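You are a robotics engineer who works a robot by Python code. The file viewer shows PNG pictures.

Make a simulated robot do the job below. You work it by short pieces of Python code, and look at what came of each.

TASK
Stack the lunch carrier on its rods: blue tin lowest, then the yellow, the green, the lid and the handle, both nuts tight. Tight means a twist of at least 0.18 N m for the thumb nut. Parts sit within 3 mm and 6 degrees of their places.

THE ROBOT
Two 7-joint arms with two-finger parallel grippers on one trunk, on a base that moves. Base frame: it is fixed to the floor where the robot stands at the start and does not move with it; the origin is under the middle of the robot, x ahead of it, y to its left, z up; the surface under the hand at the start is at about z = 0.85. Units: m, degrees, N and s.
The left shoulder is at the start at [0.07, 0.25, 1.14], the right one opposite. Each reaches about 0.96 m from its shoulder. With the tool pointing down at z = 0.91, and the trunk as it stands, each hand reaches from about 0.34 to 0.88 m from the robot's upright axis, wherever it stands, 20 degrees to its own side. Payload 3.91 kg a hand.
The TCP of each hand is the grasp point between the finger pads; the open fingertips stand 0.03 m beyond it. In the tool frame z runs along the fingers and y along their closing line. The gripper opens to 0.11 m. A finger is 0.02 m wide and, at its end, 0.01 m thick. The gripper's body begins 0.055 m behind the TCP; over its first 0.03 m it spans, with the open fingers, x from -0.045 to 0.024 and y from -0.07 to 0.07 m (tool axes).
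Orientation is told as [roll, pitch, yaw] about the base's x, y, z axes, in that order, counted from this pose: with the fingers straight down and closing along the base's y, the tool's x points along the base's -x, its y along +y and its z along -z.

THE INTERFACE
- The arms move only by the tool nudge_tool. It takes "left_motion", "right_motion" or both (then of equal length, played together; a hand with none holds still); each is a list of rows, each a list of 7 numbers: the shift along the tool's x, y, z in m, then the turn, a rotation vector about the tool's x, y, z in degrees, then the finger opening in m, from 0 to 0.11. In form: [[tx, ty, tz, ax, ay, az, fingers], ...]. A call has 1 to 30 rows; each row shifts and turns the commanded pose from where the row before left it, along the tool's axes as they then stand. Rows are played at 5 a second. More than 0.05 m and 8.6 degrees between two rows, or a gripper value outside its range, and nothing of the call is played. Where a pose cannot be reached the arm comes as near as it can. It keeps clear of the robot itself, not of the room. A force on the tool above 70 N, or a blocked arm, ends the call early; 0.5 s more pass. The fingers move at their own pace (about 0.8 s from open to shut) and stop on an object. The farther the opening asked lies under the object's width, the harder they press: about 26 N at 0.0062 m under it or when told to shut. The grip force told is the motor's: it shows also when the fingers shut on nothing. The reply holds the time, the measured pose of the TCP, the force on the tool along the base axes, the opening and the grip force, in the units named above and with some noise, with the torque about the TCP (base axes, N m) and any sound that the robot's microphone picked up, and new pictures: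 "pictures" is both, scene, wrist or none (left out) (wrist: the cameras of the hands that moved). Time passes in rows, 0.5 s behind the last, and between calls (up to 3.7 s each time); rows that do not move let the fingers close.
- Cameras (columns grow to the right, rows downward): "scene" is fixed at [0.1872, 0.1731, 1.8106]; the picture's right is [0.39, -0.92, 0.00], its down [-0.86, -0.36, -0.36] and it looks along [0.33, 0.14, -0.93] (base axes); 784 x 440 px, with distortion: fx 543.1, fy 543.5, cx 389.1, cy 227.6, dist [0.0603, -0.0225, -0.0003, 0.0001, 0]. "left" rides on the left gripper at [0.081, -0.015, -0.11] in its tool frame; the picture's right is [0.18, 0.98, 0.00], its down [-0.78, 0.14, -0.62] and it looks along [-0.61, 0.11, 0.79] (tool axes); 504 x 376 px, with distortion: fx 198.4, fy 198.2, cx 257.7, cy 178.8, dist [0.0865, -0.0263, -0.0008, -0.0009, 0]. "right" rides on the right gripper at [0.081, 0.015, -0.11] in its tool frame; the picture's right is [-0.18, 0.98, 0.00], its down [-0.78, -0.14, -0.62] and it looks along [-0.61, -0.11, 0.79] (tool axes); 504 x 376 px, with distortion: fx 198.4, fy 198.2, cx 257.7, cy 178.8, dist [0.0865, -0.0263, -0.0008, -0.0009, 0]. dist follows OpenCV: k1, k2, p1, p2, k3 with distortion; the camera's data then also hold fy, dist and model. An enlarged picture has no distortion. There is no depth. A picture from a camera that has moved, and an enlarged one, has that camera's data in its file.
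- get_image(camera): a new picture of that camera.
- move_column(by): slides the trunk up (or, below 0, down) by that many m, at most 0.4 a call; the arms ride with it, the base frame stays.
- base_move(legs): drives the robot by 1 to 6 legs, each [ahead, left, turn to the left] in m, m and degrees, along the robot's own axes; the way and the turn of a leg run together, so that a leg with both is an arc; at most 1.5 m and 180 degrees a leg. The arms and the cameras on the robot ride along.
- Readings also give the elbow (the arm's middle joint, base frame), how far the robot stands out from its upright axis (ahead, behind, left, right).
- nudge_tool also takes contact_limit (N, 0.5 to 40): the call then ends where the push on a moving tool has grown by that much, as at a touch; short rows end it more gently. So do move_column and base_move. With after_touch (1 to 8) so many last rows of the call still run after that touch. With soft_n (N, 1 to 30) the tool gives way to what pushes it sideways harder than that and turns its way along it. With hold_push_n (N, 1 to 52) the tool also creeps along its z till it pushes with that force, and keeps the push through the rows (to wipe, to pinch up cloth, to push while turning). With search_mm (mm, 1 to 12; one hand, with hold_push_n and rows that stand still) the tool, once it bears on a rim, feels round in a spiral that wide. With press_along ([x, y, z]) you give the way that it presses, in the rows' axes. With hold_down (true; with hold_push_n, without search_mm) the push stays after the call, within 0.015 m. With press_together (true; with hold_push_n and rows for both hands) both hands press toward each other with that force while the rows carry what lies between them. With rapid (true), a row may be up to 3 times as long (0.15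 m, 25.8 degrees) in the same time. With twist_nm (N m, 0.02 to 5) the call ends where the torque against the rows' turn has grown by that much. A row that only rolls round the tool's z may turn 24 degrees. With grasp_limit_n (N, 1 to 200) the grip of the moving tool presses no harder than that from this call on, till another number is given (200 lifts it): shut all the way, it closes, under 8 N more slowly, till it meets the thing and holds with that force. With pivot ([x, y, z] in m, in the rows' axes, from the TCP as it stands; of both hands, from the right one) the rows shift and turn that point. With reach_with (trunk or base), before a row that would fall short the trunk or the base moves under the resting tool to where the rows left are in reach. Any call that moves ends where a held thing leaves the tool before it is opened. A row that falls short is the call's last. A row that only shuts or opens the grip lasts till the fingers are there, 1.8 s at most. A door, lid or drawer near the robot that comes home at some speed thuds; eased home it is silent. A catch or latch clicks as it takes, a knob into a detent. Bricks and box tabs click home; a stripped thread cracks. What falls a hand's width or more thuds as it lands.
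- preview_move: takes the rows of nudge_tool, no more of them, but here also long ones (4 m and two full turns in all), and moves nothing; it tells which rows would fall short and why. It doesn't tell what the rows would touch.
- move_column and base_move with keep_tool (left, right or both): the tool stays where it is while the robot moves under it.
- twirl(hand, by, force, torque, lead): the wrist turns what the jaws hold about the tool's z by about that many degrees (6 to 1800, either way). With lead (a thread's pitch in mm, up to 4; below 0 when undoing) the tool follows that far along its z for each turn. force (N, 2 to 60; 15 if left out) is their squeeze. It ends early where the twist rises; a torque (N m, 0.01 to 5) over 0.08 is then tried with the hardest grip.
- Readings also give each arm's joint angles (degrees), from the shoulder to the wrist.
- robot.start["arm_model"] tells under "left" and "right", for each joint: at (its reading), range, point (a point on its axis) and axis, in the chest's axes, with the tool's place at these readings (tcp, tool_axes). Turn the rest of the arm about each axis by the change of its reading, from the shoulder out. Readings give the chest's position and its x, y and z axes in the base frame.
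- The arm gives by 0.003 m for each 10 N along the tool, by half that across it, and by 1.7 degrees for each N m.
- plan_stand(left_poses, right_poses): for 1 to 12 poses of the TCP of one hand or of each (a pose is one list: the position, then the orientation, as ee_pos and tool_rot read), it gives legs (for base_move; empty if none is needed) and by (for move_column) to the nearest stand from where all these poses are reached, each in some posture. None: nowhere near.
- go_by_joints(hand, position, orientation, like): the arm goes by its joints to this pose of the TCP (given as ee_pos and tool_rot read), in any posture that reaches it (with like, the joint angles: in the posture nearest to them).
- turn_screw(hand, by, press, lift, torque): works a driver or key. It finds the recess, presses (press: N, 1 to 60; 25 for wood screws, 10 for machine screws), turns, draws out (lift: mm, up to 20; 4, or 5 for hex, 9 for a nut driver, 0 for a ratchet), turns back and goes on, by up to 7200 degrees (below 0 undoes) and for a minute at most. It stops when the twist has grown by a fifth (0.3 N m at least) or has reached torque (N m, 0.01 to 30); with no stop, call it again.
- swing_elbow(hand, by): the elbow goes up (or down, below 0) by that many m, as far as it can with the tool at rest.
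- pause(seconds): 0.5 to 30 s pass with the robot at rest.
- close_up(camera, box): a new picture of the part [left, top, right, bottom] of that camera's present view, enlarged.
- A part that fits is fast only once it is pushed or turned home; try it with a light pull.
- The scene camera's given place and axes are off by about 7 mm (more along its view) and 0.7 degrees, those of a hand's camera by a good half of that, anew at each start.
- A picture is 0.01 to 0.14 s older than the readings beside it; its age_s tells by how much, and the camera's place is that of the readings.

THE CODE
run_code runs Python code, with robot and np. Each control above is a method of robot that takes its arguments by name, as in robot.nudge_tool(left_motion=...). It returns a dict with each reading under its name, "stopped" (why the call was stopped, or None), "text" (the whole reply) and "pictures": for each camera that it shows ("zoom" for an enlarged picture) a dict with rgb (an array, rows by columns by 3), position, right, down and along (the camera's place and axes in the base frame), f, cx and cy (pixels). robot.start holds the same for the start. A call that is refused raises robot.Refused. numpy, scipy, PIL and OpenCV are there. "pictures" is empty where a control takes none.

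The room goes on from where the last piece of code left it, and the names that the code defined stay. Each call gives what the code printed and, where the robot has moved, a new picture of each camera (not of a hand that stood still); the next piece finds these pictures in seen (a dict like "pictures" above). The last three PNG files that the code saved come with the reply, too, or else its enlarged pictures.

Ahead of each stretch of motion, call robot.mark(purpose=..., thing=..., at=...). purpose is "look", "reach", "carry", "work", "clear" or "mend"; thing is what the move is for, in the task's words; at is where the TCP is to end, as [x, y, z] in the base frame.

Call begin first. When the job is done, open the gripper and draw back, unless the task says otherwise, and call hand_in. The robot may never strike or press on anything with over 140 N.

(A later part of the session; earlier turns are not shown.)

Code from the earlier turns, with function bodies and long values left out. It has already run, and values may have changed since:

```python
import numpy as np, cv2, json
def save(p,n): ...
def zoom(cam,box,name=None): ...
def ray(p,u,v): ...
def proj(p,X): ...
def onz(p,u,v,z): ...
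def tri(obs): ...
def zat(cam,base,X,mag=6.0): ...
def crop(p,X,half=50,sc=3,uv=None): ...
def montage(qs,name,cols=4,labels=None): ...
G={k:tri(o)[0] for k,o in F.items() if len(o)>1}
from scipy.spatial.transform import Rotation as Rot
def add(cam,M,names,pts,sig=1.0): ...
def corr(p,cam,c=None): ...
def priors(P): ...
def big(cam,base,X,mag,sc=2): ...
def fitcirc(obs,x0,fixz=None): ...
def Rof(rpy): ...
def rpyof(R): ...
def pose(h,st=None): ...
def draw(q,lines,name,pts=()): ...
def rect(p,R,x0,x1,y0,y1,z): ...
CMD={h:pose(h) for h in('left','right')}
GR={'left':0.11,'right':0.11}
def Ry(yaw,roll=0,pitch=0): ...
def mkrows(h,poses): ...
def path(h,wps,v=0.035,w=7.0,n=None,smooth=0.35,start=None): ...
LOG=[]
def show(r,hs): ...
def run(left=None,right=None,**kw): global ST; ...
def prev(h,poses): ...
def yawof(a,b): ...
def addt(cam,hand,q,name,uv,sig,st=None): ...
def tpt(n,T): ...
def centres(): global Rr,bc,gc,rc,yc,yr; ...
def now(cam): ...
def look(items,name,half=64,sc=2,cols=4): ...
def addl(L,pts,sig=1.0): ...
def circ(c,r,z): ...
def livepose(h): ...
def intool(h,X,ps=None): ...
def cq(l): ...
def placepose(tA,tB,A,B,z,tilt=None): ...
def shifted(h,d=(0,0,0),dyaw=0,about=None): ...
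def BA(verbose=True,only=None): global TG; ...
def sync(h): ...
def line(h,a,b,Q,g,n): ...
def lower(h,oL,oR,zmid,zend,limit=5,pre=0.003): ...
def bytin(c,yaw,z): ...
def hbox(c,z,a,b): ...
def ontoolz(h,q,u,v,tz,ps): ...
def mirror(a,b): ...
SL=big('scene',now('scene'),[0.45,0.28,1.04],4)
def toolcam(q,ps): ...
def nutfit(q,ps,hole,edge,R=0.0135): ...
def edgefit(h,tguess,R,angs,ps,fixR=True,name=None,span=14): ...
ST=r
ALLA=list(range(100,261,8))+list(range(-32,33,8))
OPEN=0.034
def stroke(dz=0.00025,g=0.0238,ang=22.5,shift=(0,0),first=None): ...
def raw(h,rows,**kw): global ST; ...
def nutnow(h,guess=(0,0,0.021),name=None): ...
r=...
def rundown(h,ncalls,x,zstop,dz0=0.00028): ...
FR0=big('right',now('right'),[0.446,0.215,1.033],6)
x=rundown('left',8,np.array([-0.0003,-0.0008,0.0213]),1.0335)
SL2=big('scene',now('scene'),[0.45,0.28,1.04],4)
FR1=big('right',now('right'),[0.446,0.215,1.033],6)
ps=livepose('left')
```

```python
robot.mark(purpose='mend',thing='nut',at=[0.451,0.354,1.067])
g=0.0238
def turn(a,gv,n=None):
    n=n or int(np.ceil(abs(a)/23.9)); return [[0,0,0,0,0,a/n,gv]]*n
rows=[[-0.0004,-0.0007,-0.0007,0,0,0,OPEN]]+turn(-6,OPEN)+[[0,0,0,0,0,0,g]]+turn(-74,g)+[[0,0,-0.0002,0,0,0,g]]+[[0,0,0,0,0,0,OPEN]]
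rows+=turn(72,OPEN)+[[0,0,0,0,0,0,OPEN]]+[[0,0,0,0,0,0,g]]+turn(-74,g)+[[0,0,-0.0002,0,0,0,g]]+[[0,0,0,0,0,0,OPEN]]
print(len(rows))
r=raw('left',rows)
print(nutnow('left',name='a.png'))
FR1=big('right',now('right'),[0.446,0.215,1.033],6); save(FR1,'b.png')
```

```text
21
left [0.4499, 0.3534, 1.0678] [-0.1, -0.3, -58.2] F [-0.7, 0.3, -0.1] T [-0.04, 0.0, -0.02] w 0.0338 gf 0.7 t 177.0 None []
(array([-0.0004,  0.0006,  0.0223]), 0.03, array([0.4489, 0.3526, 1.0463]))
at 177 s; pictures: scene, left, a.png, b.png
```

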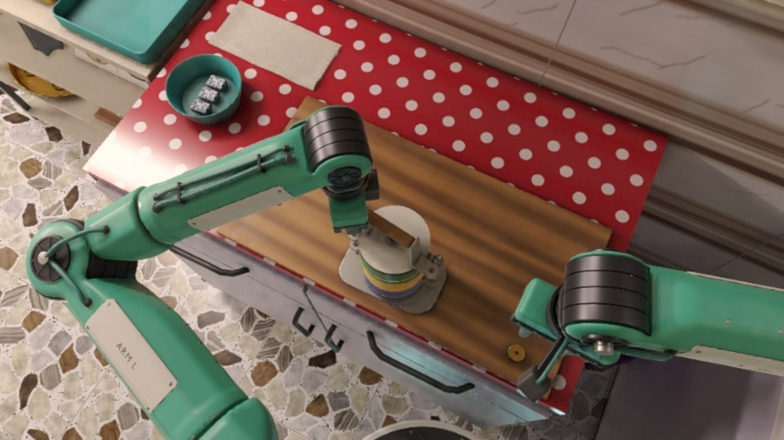

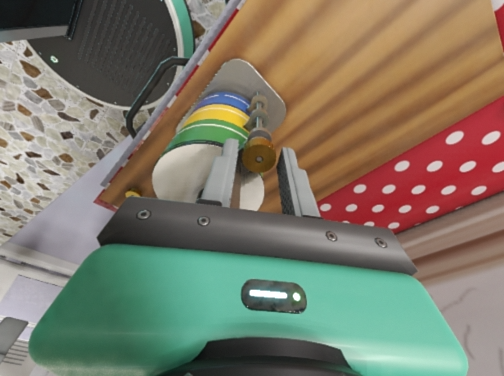

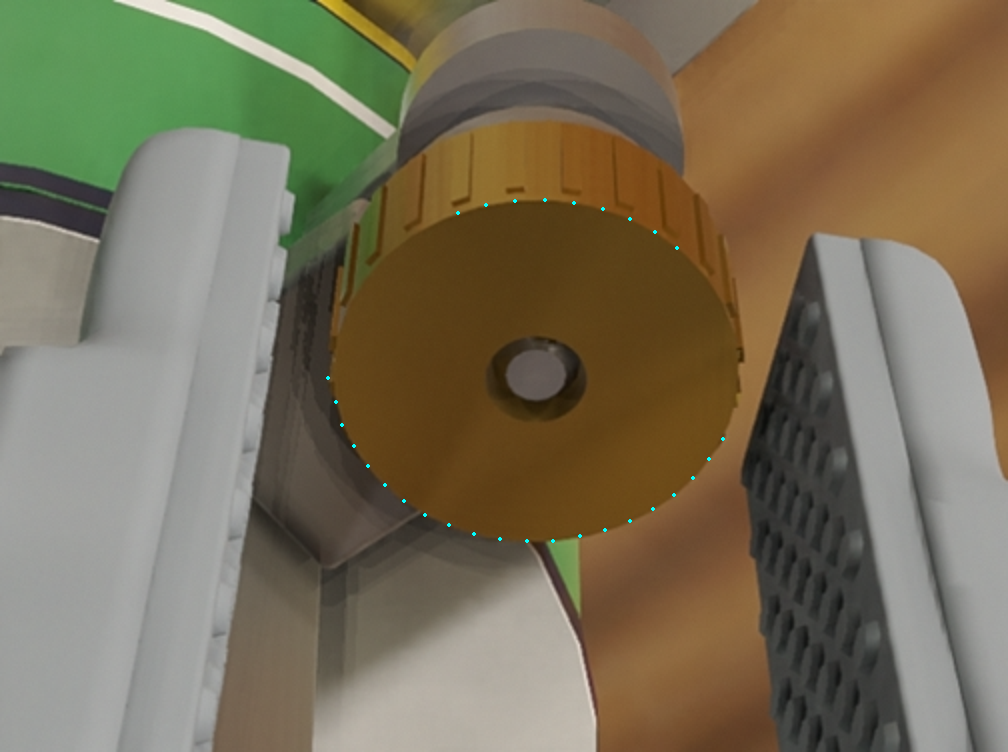

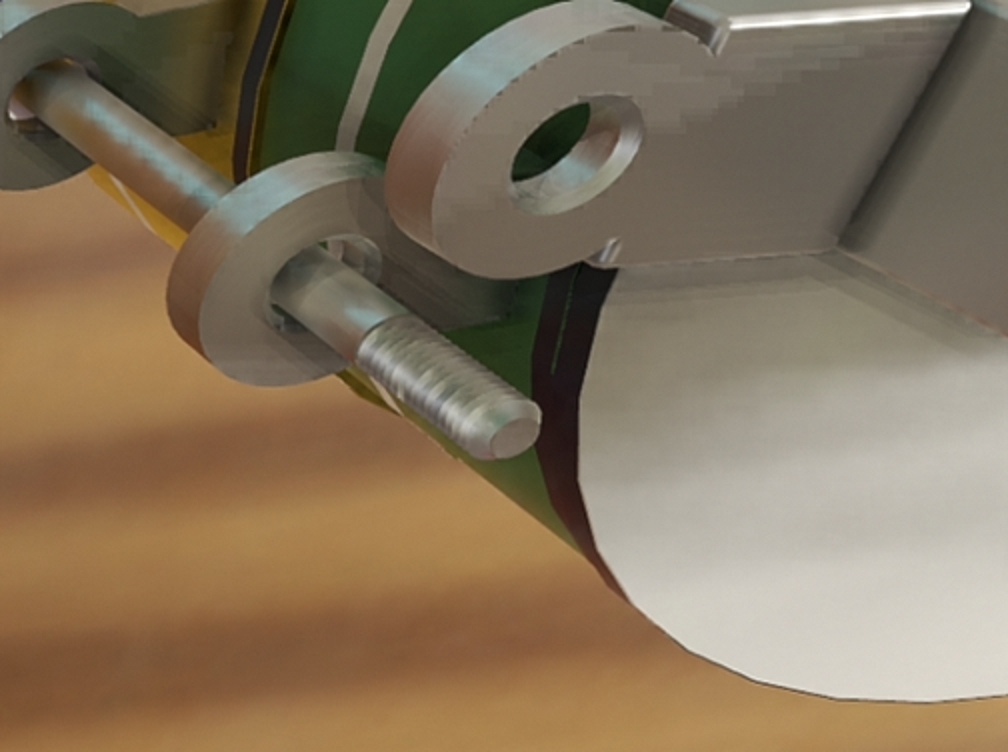

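```python
SL2=big('scene',now('scene'),[0.44,0.28,1.04],4); save(SL2,'c.png')
FR2=big('right',now('right'),[0.435,0.24,1.04],2.6); save(FR2,'b.png')
ps=livepose('left'); FL2=big('left',now('left'),ps[0]+ps[1]@[-0.0,-0.02,0.03],2.5); save(FL2,'a.png')
```

```text
at 177 s; pictures: c.png, b.png, a.png
```

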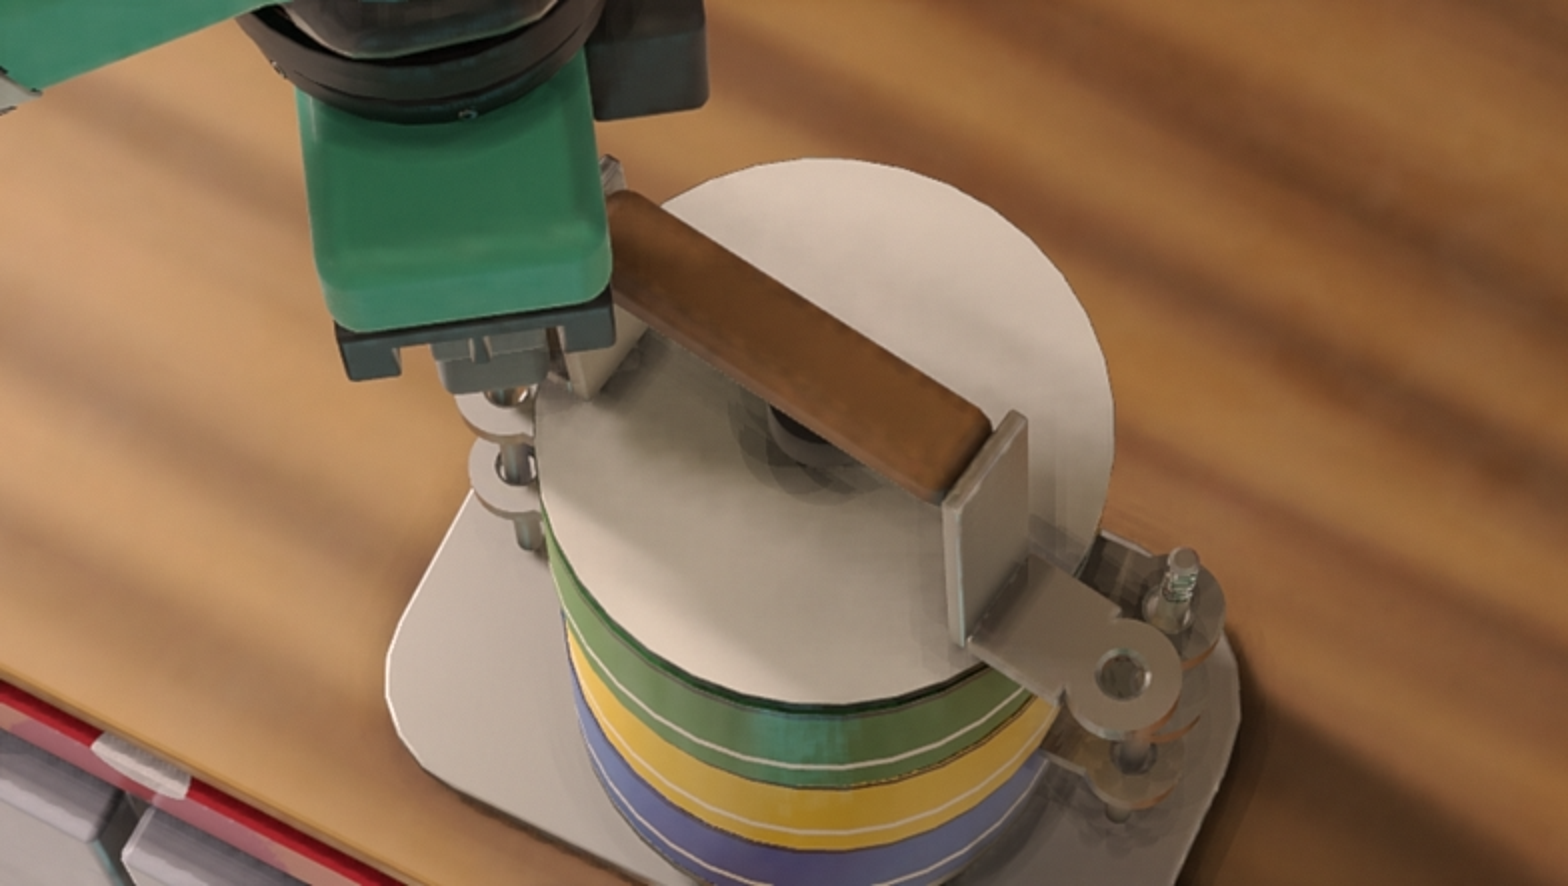

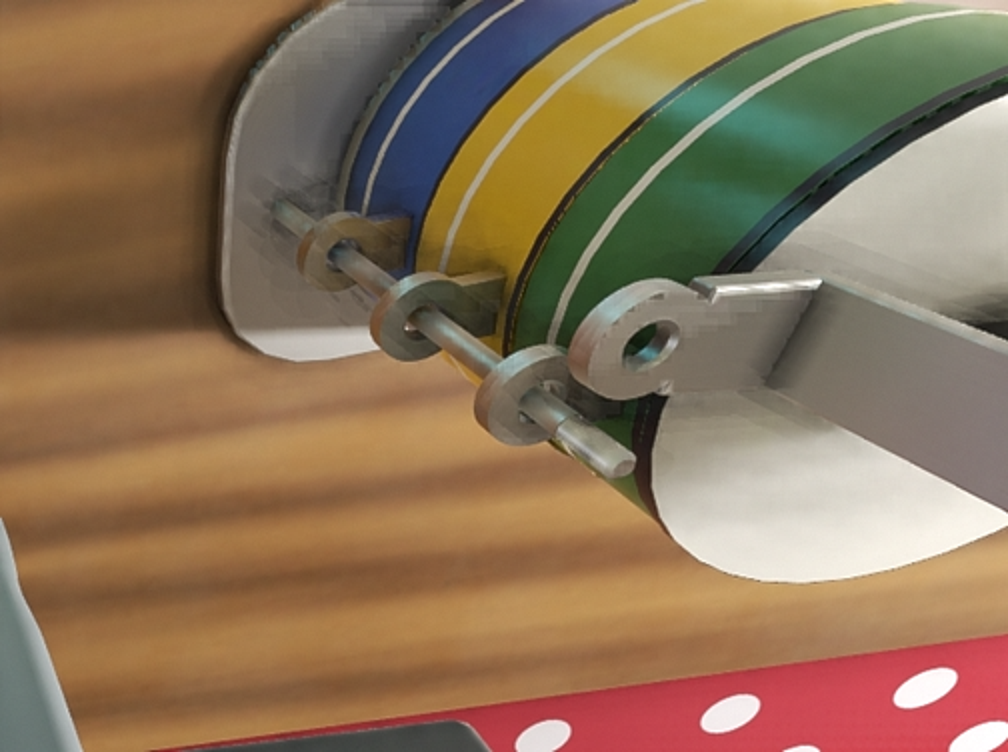

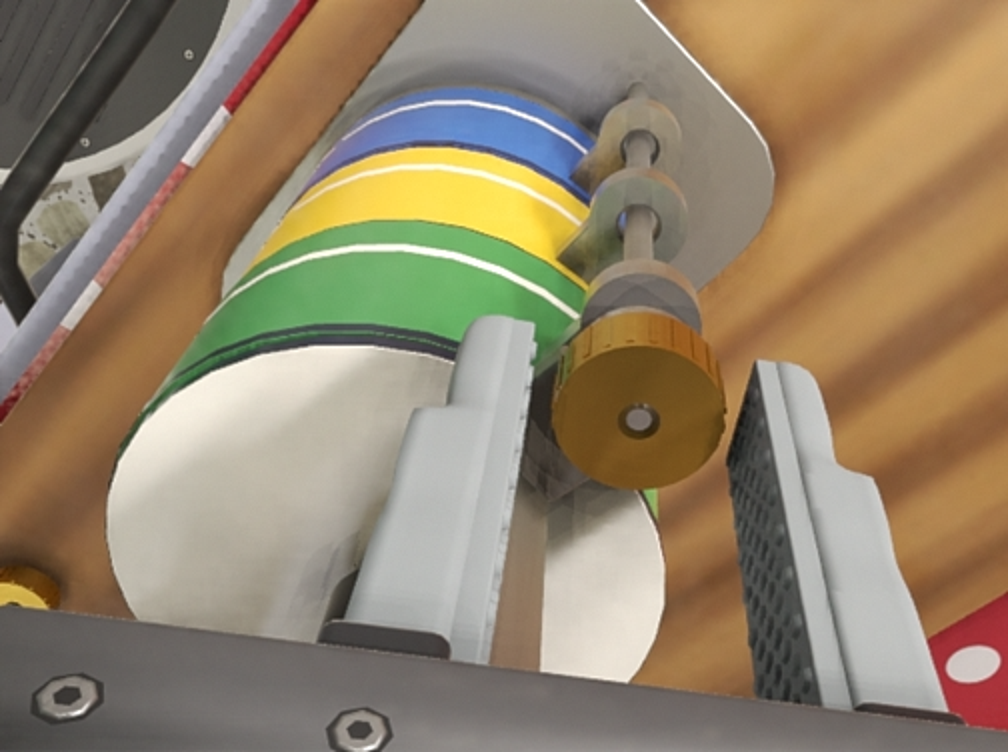

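```python
print('foot hole',tri([(SL2,1123,676),(FR2,651,345)]))
print('rod R top',tri([(SL2,1184,561),(FR2,624,466)]), G['rodRtop'])
print('rod R top by z',onz(SL2,1184,561,1.0456),'rod L bot',onz(SL2,529,538,0.8676),G['rodLbot'])
print('upright R top corners',onz(SL2,943,503,1.11),onz(SL2,1014,410,1.11))
print('inner foot corner',tri([(SL2,968,643),(FR2,821,281)]),tri([(SL2,1029,557),(FR2,768,386)]))
```

```text
foot hole (array([0.4204, 0.2094, 1.0395]), [0.2, 0.2])
rod R top (array([0.4442, 0.2072, 1.0439]), [0.3, 0.3]) [0.4451 0.2092 1.0456]
rod R top by z [0.4439 0.2069 1.0456] rod L bot [0.45   0.3548 0.8676] [0.4542 0.3567 0.8676]
upright R top corners [0.4152 0.2455 1.11  ] [0.4357 0.2409 1.11  ]
inner foot corner (array([0.4158, 0.2382, 1.0376]), [0.1, 0.1]) (array([0.4355, 0.2341, 1.0389]), [0.1, 0.1])
at 177 s; pictures: none, as the robot has not moved
```

```python
def unstroke(back,ang=72,dz=0):
    return turn(back,OPEN)+[[0,0,-dz,0,0,0,OPEN]]+[[0,0,0,0,0,0,g]]+turn(-ang,g)+[[0,0,0,0,0,0,g]]+[[0,0,0,0,0,0,OPEN]]
rows=[[-0.0003,0.0004,0,0,0,0,OPEN]]+unstroke(79,71)+unstroke(71,71)
print(len(rows)); r=raw('left',rows); print(nutnow('left'))
FR2=big('right',now('right'),[0.425,0.215,1.036],5); SL2=big('scene',now('scene'),[0.425,0.225,1.036],6)
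save(FR2,'b.png'); save(SL2,'c.png')
```

```text
22
left [0.45, 0.3551, 1.0661] [0.0, 0.0, -66.3] F [0.5, -0.3, 0.6] T [0.03, 0.01, 0.01] w 0.0338 gf 0.1 t 183.3 None []
(array([-0.0003,  0.0001,  0.0215]), 0.02, array([0.4488, 0.353 , 1.0471]))
at 183 s; pictures: scene, left, b.png, c.png
```

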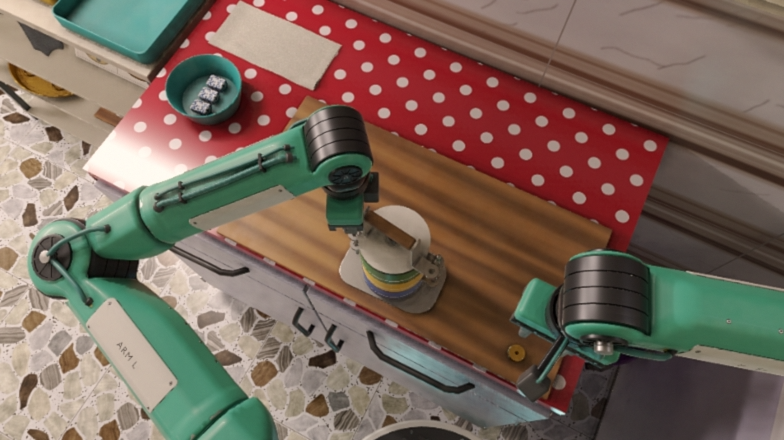

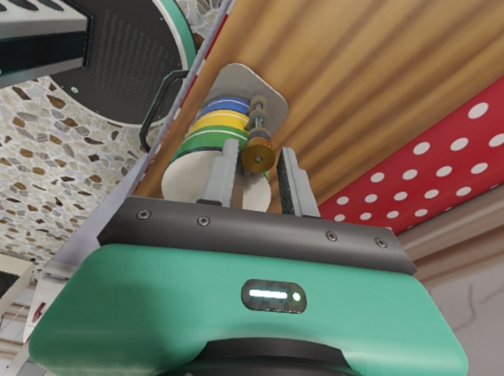

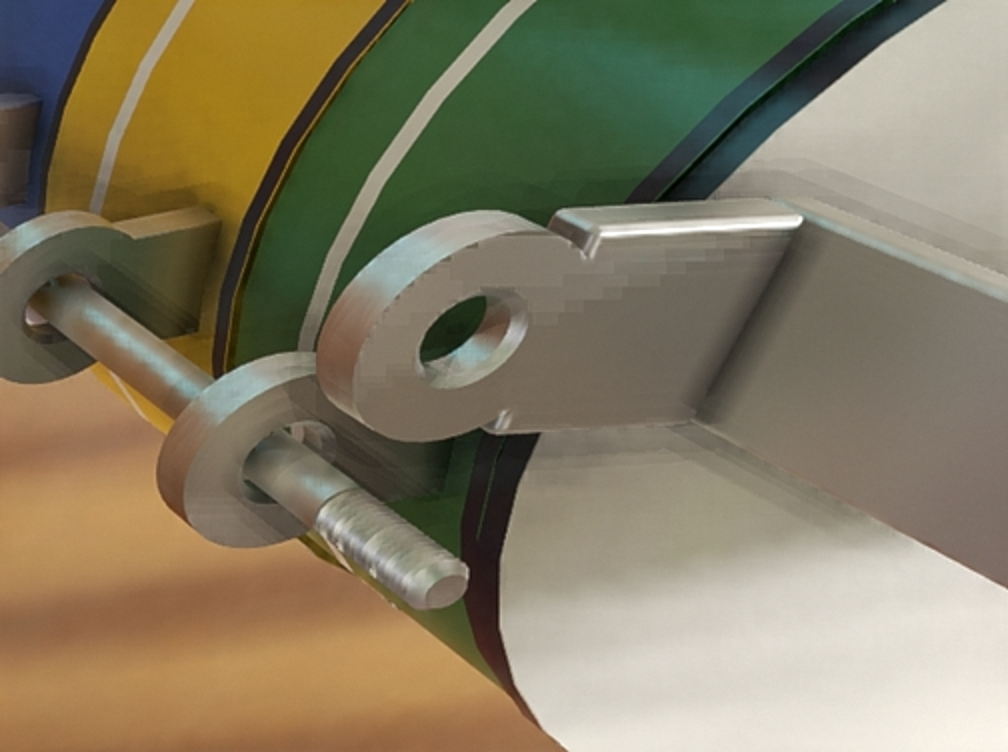

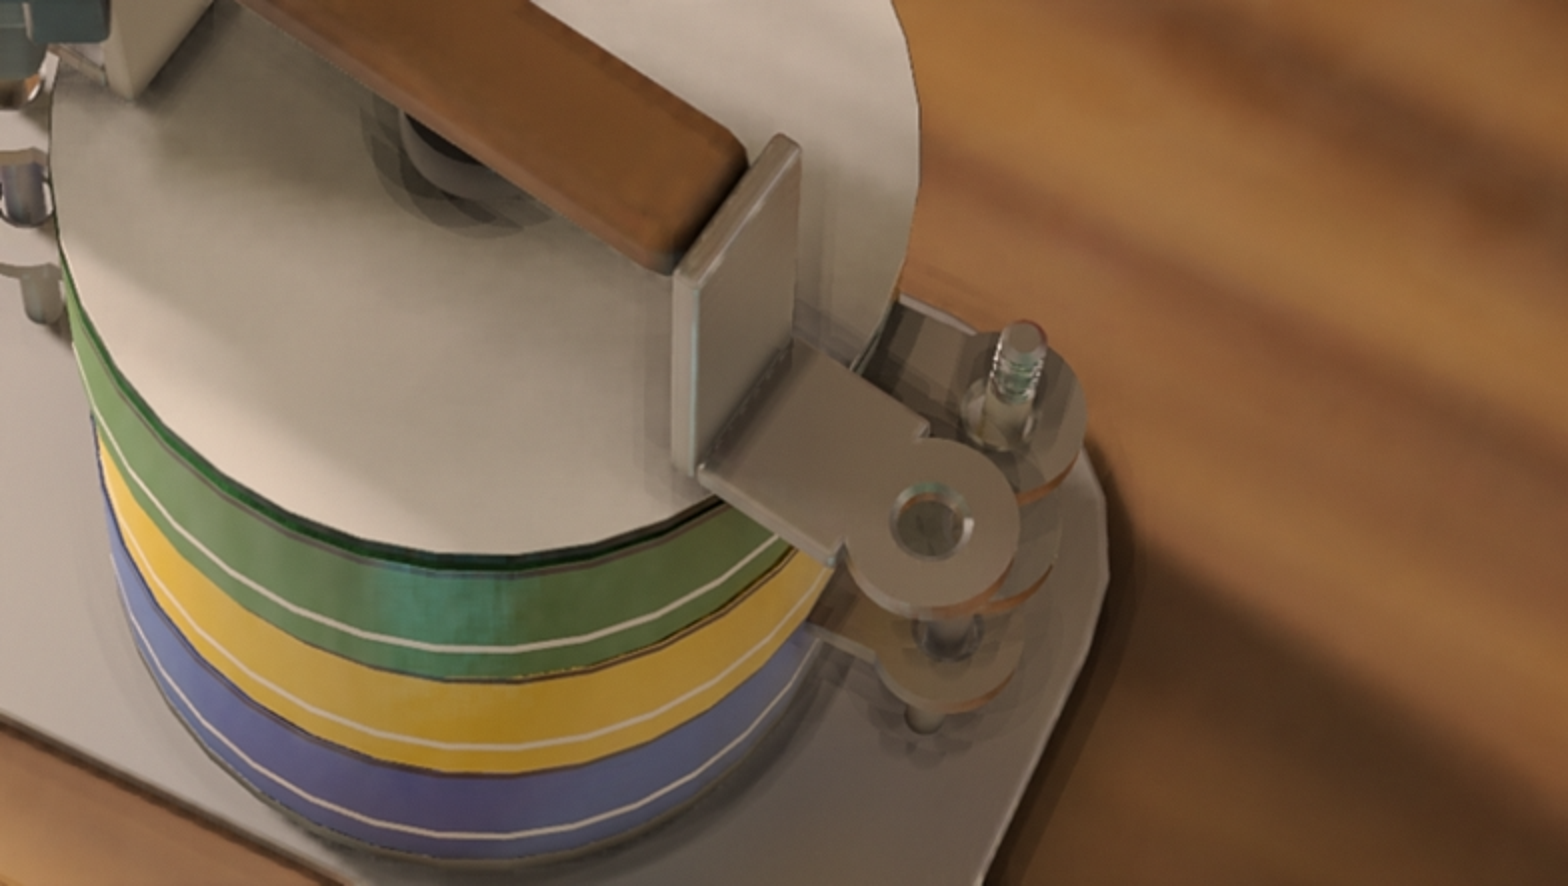

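```python
Xf=tri([(SL2,932,520),(FR2,473,338)])[0]; Xr=tri([(SL2,1021,338),(FR2,445,591)])[0]; print(Xf,Xr,'rod over foot',Xr[2]-Xf[2])
if Xr[2]-Xf[2]<0.0115:
    r=raw('left',unstroke(71,71,0.0002)+unstroke(71,71,0.0002)); print(nutnow('left'))
    FR2=big('right',now('right'),[0.425,0.215,1.036],5); SL2=big('scene',now('scene'),[0.425,0.225,1.036],6)
    save(FR2,'b.png'); save(SL2,'c.png')
```

```text
[0.4207 0.2092 1.0356] [0.4449 0.2073 1.0435] rod over foot 0.007838010412034357
left [0.4502, 0.3546, 1.066] [0.0, -0.3, -66.3] F [-0.5, -0.3, 0.0] T [0.0, 0.02, -0.01] w 0.0339 gf 0.1 t 189.5 None []
(array([0.0002, 0.0003, 0.0213]), 0.02, array([0.4497, 0.3529, 1.0467]))
at 190 s; pictures: scene, b.png, c.png
```

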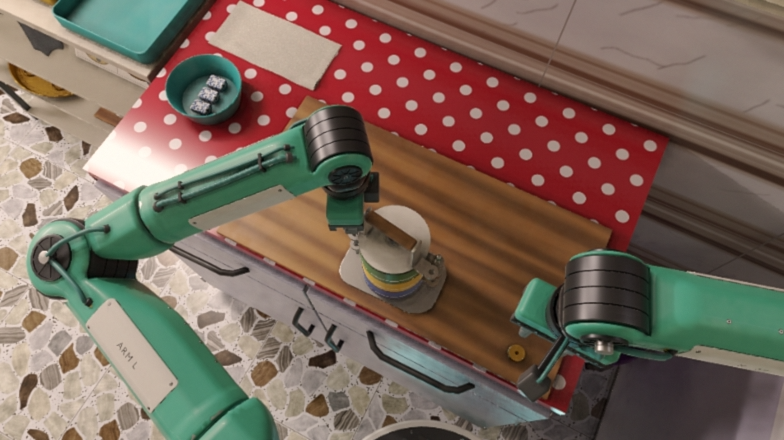

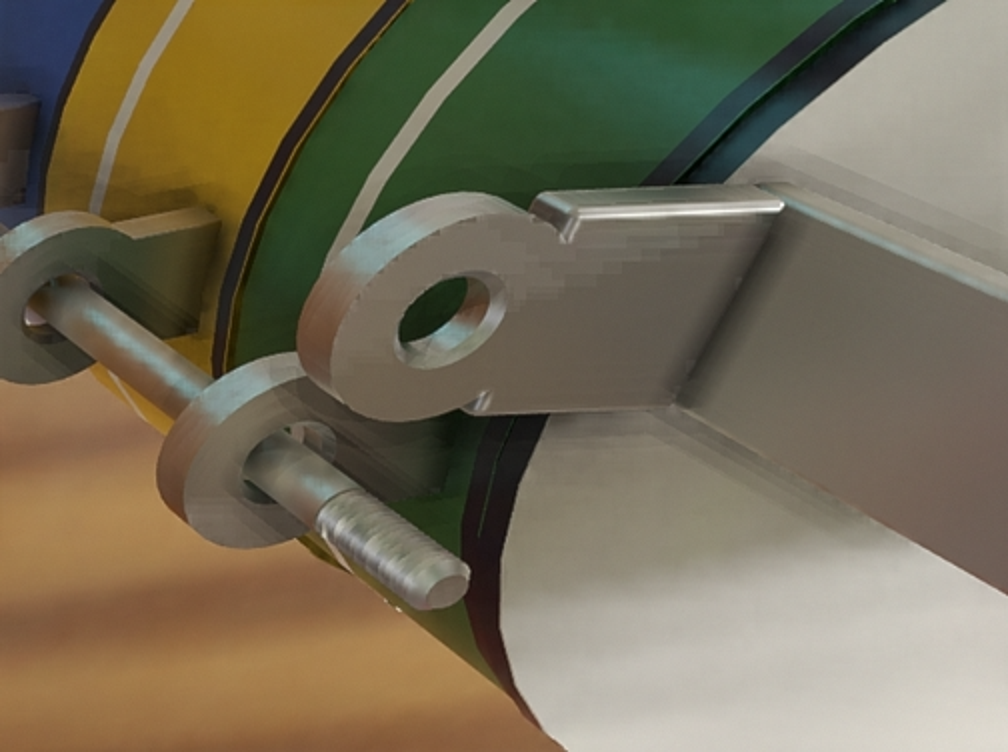

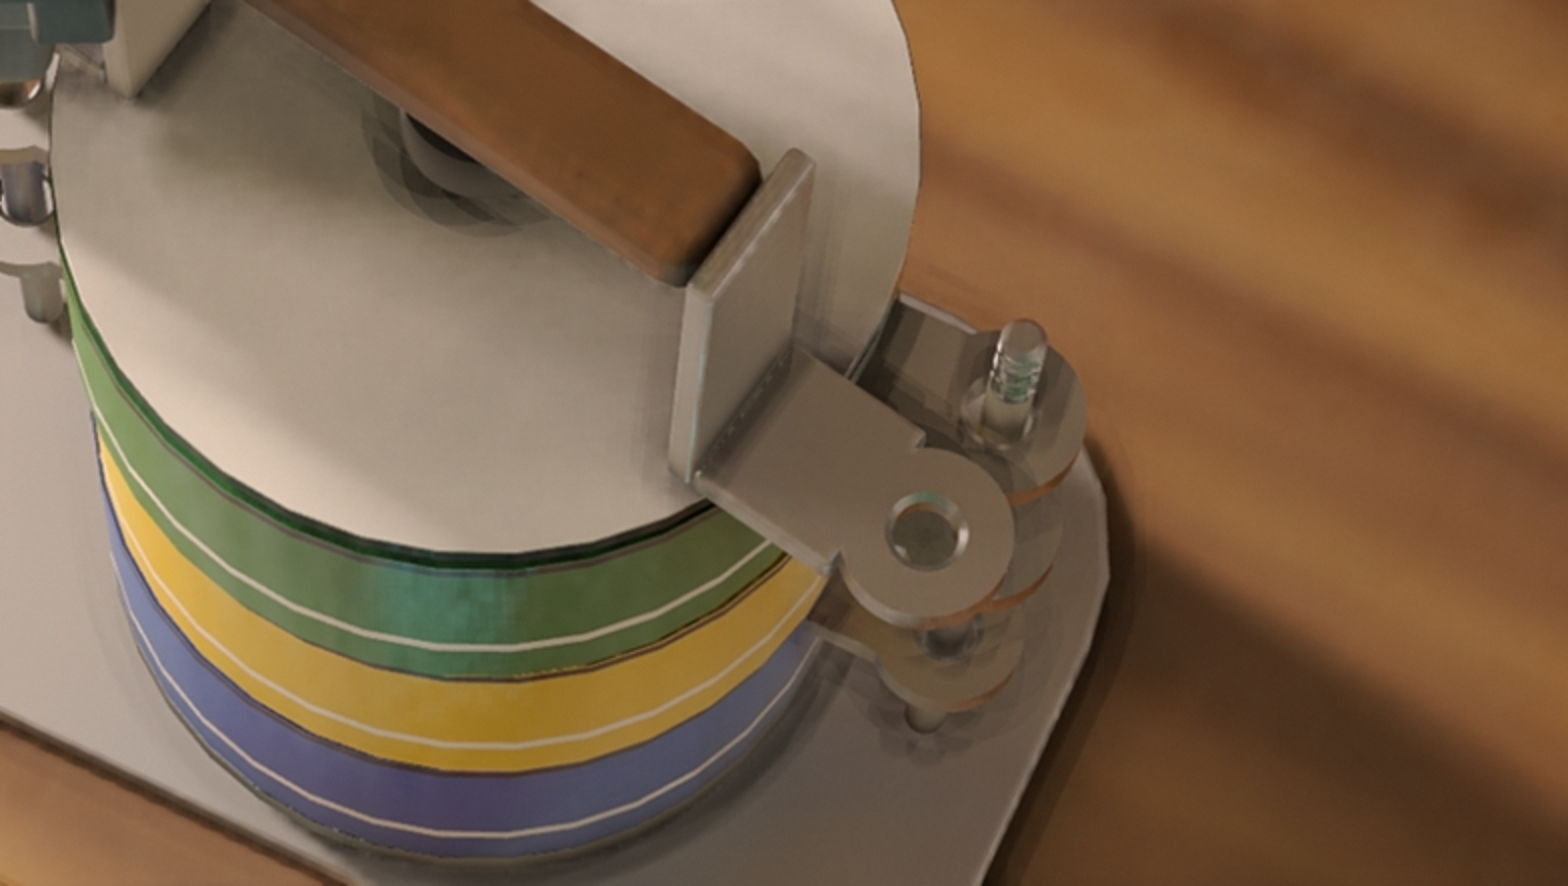

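```python
Xf=tri([(SL2,926,531),(FR2,451,319)])[0]; Xr=tri([(SL2,1021,338),(FR2,446,591)])[0]; print(Xf,Xr,'rod over foot',Xr[2]-Xf[2])
Xf0=tri([(SL,1145,624),(FR0,461,360)])[0]; Xr0=tri([(SL,1153,597),(FR0,546,436)])[0]; print('when flat',Xf0,Xr0,Xr0[2]-Xf0[2])
RLb=onz(SL2,42,306,0.8676); RRb=onz(SL2,924,716,0.8676); print(RLb,RRb,onz(SL2,1021,338,1.0456),np.linalg.norm(RLb-RRb))
```

```text
[0.4204 0.2095 1.0316] [0.4448 0.2073 1.0436] rod over foot 0.011988425780097067
when flat [0.4438 0.2096 1.0323] [0.4452 0.2096 1.0443] 0.012027391330492021
[0.4502 0.3546 0.8676] [0.444  0.207  0.8676] [0.4442 0.2073 1.0456] 0.1477491703159756
at 190 s; pictures: none, as the robot has not moved
```

```python
RL=np.array([0.4502,0.3547,1.0456]); RR=np.array([0.4442,0.2072,1.0456]); G0=dict(G); G['rodLtop']=RL; G['rodRtop']=RR; centres()
HR=onz(SL2,926,531,1.0336); u=(RL-HR); u[2]=0; u/=np.linalg.norm(u); HL=HR+u*0.1476; print(HR,HL)
hyaw=np.degrees(np.arctan2(u[1],u[0]))-180; Rh2=Ry(hyaw); hm=(HR+HL)/2; hm[2]=1.101; print(hyaw,hm)
sync('left'); GR['left']=OPEN
q=CMD['left'][0]
robot.mark(purpose='mend',thing='handle',at=hm.tolist())
P=path('left',[(np.array([RL[0],RL[1],1.088]),Ry(-95),0.042),(np.array([*(HL-u*0.008)[:2],1.101]),Rh2,0.044),(hm,Rh2,0.04)],v=0.018,smooth=0.2)
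print(len(P)); r=run(left=P)
ps=livepose('left'); print(ps[0],rpyof(ps[1]))
Bq=big('left',now('left'),hm+u*0.03+[0,0,-0.03],2.2)
ux=u; uy=np.cross([0,0,1],u)
draw(Bq,[(hbox(hm,1.103,0.044,0.0105),'red'),(circ(RL,0.0135,1.0468),'cyan')],'a.png')
```

```text
[0.4201 0.2093 1.0336] [0.45   0.3539 1.0336]
-101.70120107302643 [0.4351 0.2816 1.101 ]
11
left pos [0.4374 0.2823 1.0999] rot [-0.1, 0.0, -102.0] err mm [ 2.3  0.7 -1.1] F [0.0, 0.3, -0.4] T [0.02, -0.01, 0.01] w 0.0402 gf 0.1 q [97.8, 61.7, -72.4, 124.5, 107.6, -107.8, -35.7]
t 192.1 stopped: None | left joints allow a turn about the tool's z of: [130.0, -210.0]
[0.4338 0.2821 1.1022] [  -0.2262    0.0333 -101.7699]
at 192 s; pictures: scene, left, a.png
```

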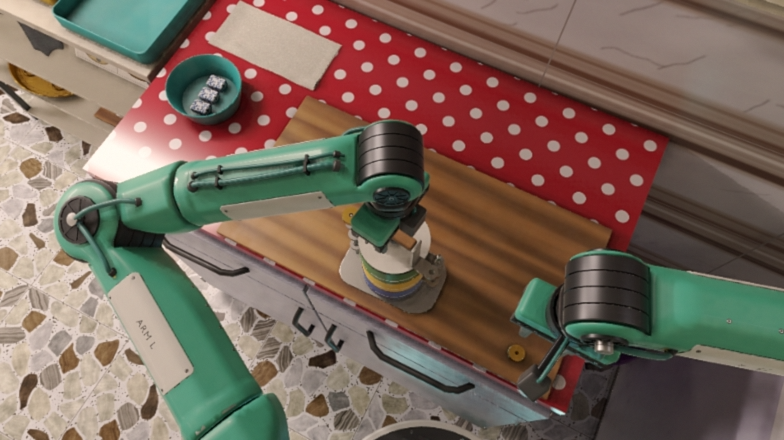

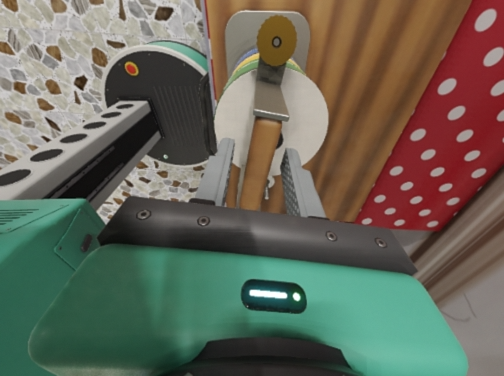

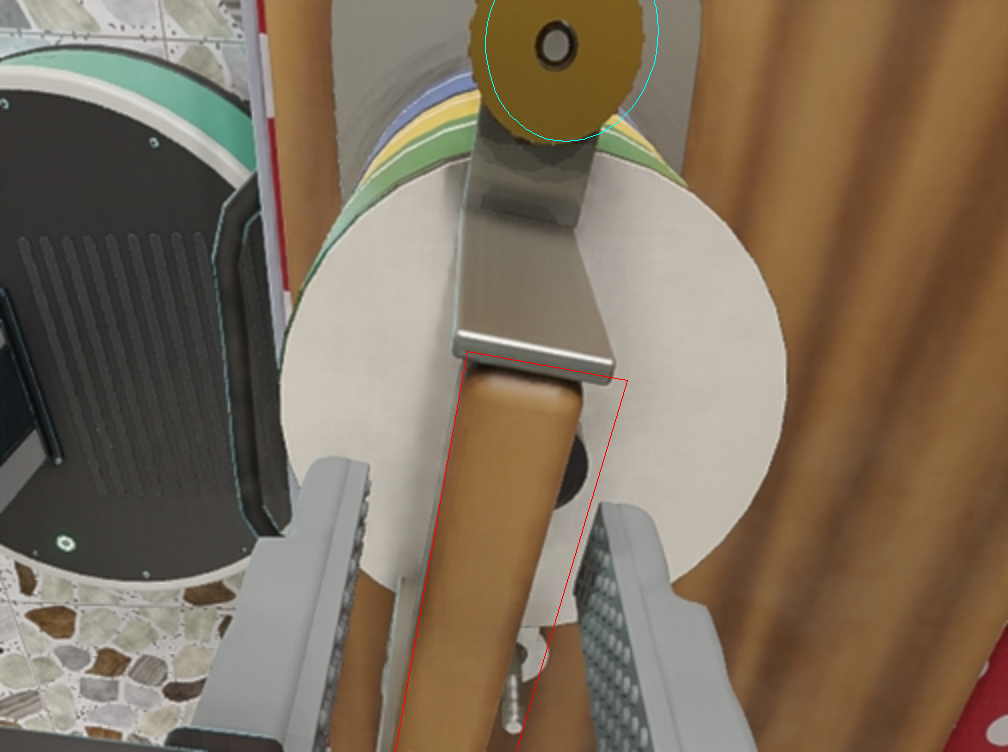

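```python
tn_=ontoolz('left',Bq,556,44,1.101-1.0456,ps); tu=ontoolz('left',Bq,535,354,-0.002,ps); print(tn_,tu)
ey=(tn_[1]+tu[1])/2
q0,Q=CMD['left']; q1=q0+Q@np.array([0,ey,0])
r=run(left=[(q1,Q,0.03),(q1,Q,0.024),(q1,Q,0.0)])
def hpose(alpha,beta,d=(0,0,0)):
    piv=np.array([RL[0],RL[1],1.030])-u*0.012
    T=Rot.from_rotvec(np.cross([0,0,1],u)*np.radians(alpha)).as_matrix()
    p=piv+T@(q1-piv); R=T@Q
    Z=Rot.from_euler('z',beta,degrees=True).as_matrix(); c=np.array([RL[0],RL[1],0])
    f=lambda X: c+Z@(piv+T@(X-piv)-c)+np.array(d)
    return f(q1),Z@R,f(HR)
beta=yawof(RL,RR)-yawof(RL,HR); print(beta,hpose(9.3,beta)[2],hpose(9.3,0)[2],RR)
P=[hpose(a,b)[:2]+(0,) for a,b in[(1,0),(3,0),(5.5,0.3),(8,1),(9.3,2.5),(9.3,4.5),(9.3,6.5),(9.3,8.3),(9.3,beta)]]
r=prev('left',P)
if 'every row' in r['text'] and hpose(9.3,beta)[2][2]>1.05 and np.linalg.norm(ST['left_wrist_force'])<5:
    r=run(left=P,contact_limit=8)
    X=hpose(9.3,beta)[2]
    L=look([('right','lugR',X),('scene','lugR',X)],'a.png',half=128,sc=2,cols=2)
```

```text
[ 0.0739 -0.001   0.0554] [ 0.0454 -0.0009 -0.002 ]
left pos [0.4351 0.2821 1.1003] rot [0.0, 0.0, -101.8] err mm [ 1.   0.3 -0.7] F [0.8, 1.2, -0.5] T [0.0, 0.03, -0.06] w 0.0175 gf 26.3 q [97.8, 61.9, -72.2, 124.9, 107.6, -107.7, -35.6]
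t 193.3 stopped: None | left joints allow a turn about the tool's z of: [130.0, -210.0]
9.371809542122605 [0.4443 0.2087 1.0556] [0.4206 0.2117 1.0556] [0.4442 0.2072 1.0456]
every row is in reach
left pos [0.4485 0.2928 1.1107] rot [-0.4, -9.2, -92.5] err mm [1.8 0.4 0.5] F [0.4, 0.1, -1.2] T [0.05, 0.05, 0.01] w 0.0175 gf 26.0 q [96.1, 65.5, -70.0, 121.0, 111.4, -102.7, -32.2]
t 195.6 stopped: None | left joints allow a turn about the tool's z of: [140.0, -210.0]
at 196 s; pictures: scene, left, a.png
```

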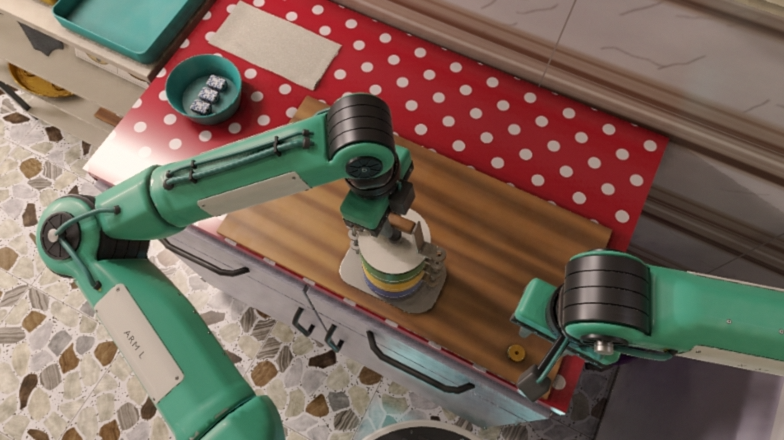

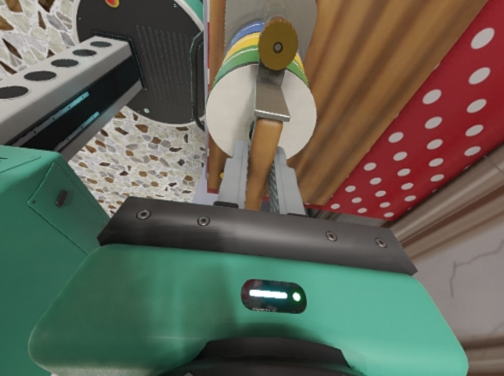

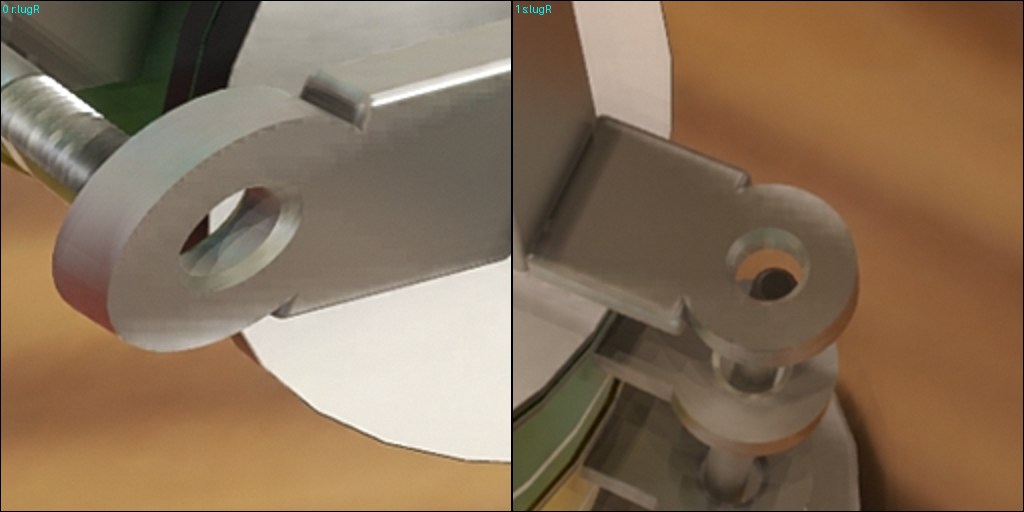

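```python
Xh,e=tri([(cq(L[0]),240,238),(cq(L[1]),767,264)]); Xr=onz(cq(L[1]),775,284,1.0436); print(Xh,e,Xr,(Xh-Xr)*1000)
db=-np.degrees((Xh-Xr)[0]/0.1476)
if abs((Xh-Xr)[0])<0.003 and -0.001<(Xh-Xr)[1]<0.003:
    P=[hpose(a,beta+db)[:2]+(0,) for a in(9.0,8.2,7.4,6.6,5.5,4.2,3,2,1.2,0.5,0)]
    r=run(left=P,contact_limit=6)
    FR2=big('right',now('right'),[0.444,0.215,1.036],5); SL2=big('scene',now('scene'),[0.447,0.28,1.036],4)
    save(FR2,'b.png'); save(SL2,'c.png')
```

```text
[0.4438 0.2087 1.0535] [0.2, 0.2] [0.4454 0.2072 1.0436] [-1.5203  1.4686  9.8623]
left pos [0.4475 0.28   1.1022] rot [-0.4, -0.1, -91.9] err mm [ 0.5 -0.1  1.2] F [-0.9, 2.1, -0.1] T [-0.04, 0.03, 0.05] w 0.0175 gf 25.6 q [99.1, 60.7, -74.4, 122.6, 107.2, -107.2, -26.8]
t 198.3 stopped: None | left joints allow a turn about the tool's z of: [140.0, -200.0]
at 198 s; pictures: scene, left, b.png, c.png
```

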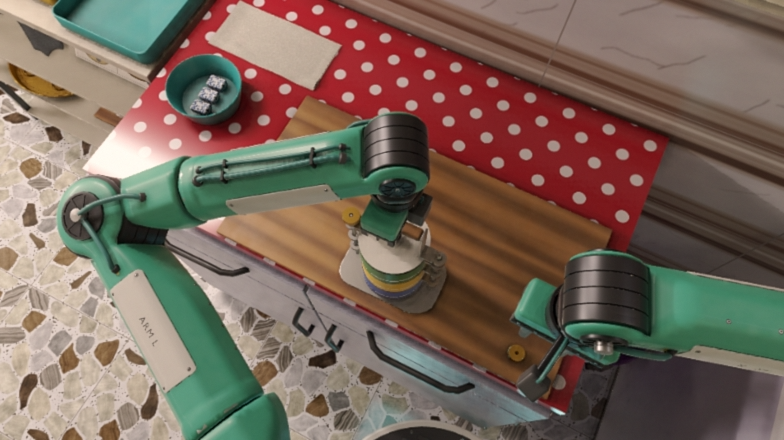

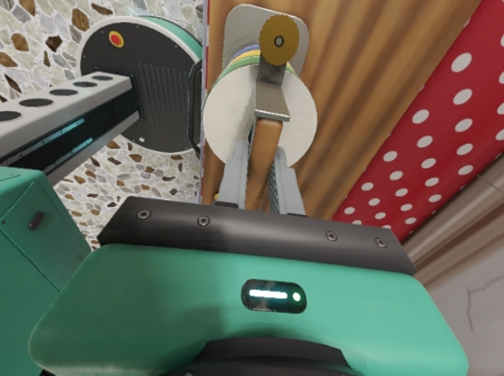

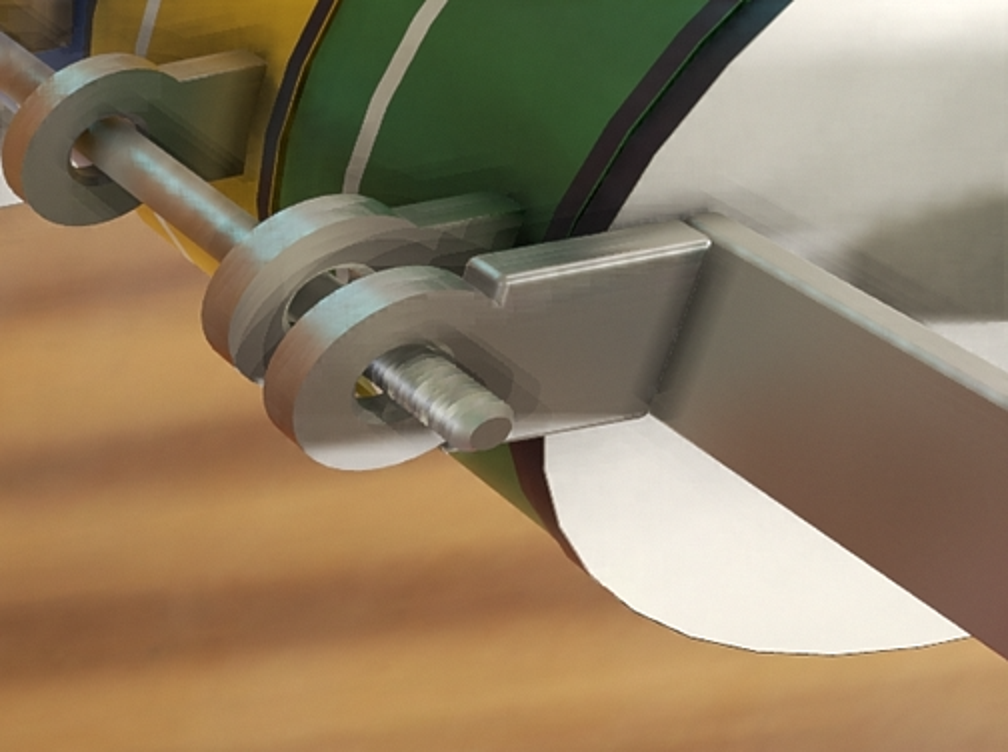

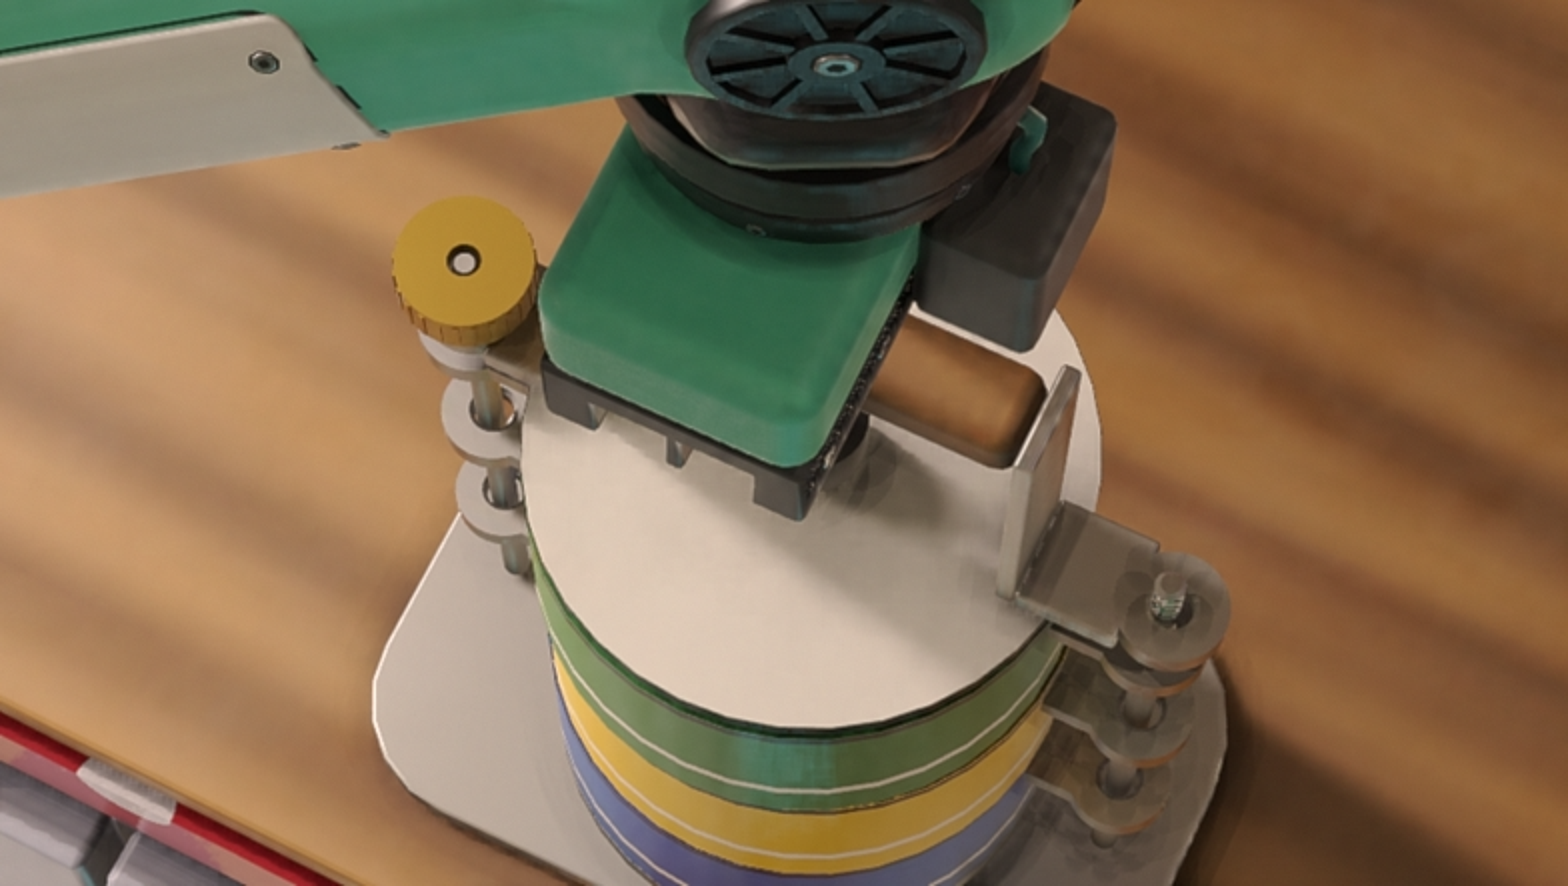

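```python
q,Q=CMD['left']; q1=q+[-0.0005,0.0008,-0.0005]
lp=np.array([0.45,0.47,1.115])
robot.mark(purpose='clear',thing='handle',at=lp.tolist())
r=run(left=[(q1,Q,0),(q1,Q,0),(q1,Q,0.026),(q1,Q,0.04)])
sync('right')
Rn2=Ry(-49.3); gn2=np.array([G['nut2'][0],G['nut2'][1],0.896])
PL=path('left',[(q1+[0,0.01,0.05],Q,0.042),(np.array([0.45,0.38,1.15]),Ry(-75),0.04),(lp,Ry(-49.3),0.036)],v=0.026)
PR=path('right',[(gn2+[0,0,0.10],Rn2,0.04),(gn2+[0,0,0.028],Rn2,0.04)],v=0.026)
print(len(PL),len(PR))
robot.mark(purpose='reach',thing='second nut',at=gn2.tolist())
r=run(left=PL,right=PR)
ps=livepose('right'); print(ps[0],rpyof(ps[1]))
tg=intool('right',G['nut2'],ps); print(tg); print(nutnow('right',tg,name='a.png'))
SL2=big('scene',now('scene'),[0.447,0.28,1.036],4); save(SL2,'c.png')
```

```text
left pos [0.4472 0.28   1.1021] rot [-0.3, 0.3, -92.0] err mm [ 0.7 -0.9  1.6] F [-0.2, 0.2, -0.2] T [0.01, 0.01, -0.01] w 0.0401 gf 0.1 q [99.1, 60.6, -74.4, 122.6, 107.1, -107.5, -26.8]
t 199.5 stopped: None | left joints allow a turn about the tool's z of: [140.0, -200.0]
11 11
left pos [0.4501 0.4693 1.1151] rot [-0.2, 0.3, -49.5] err mm [ 0.1 -0.7  0.1] F [-0.8, 0.5, -0.7] T [0.0, 0.0, 0.0] w 0.0362 gf 0.1 q [105.4, 80.4, -80.5, 111.8, 102.0, -112.1, -15.5]
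right pos [0.3939 0.0319 0.9265] rot [-0.1, -0.2, -49.0] err mm [-0.1  0.2  2.5] F [0.4, -1.0, -0.2] T [-0.02, 0.01, 0.02] w 0.0391 gf 0.1 q [97.7, 13.8, -100.7, 119.0, -87.8, 78.7, -26.8]
t 202.3 stopped: None | left joints allow a turn about the tool's z of: [150.0, -180.0] / right joints allow a turn about the tool's z of: [200.0, -140.0]
[0.3944 0.0323 0.9258] [ -0.1343   0.1436 -49.1859]
[-0.0003 -0.0006  0.0507]
(array([-0.0007, -0.0008,  0.0513]), 0.02, array([0.3941, 0.0313, 0.8746]))
at 202 s; pictures: scene, right, left, a.png, c.png
```

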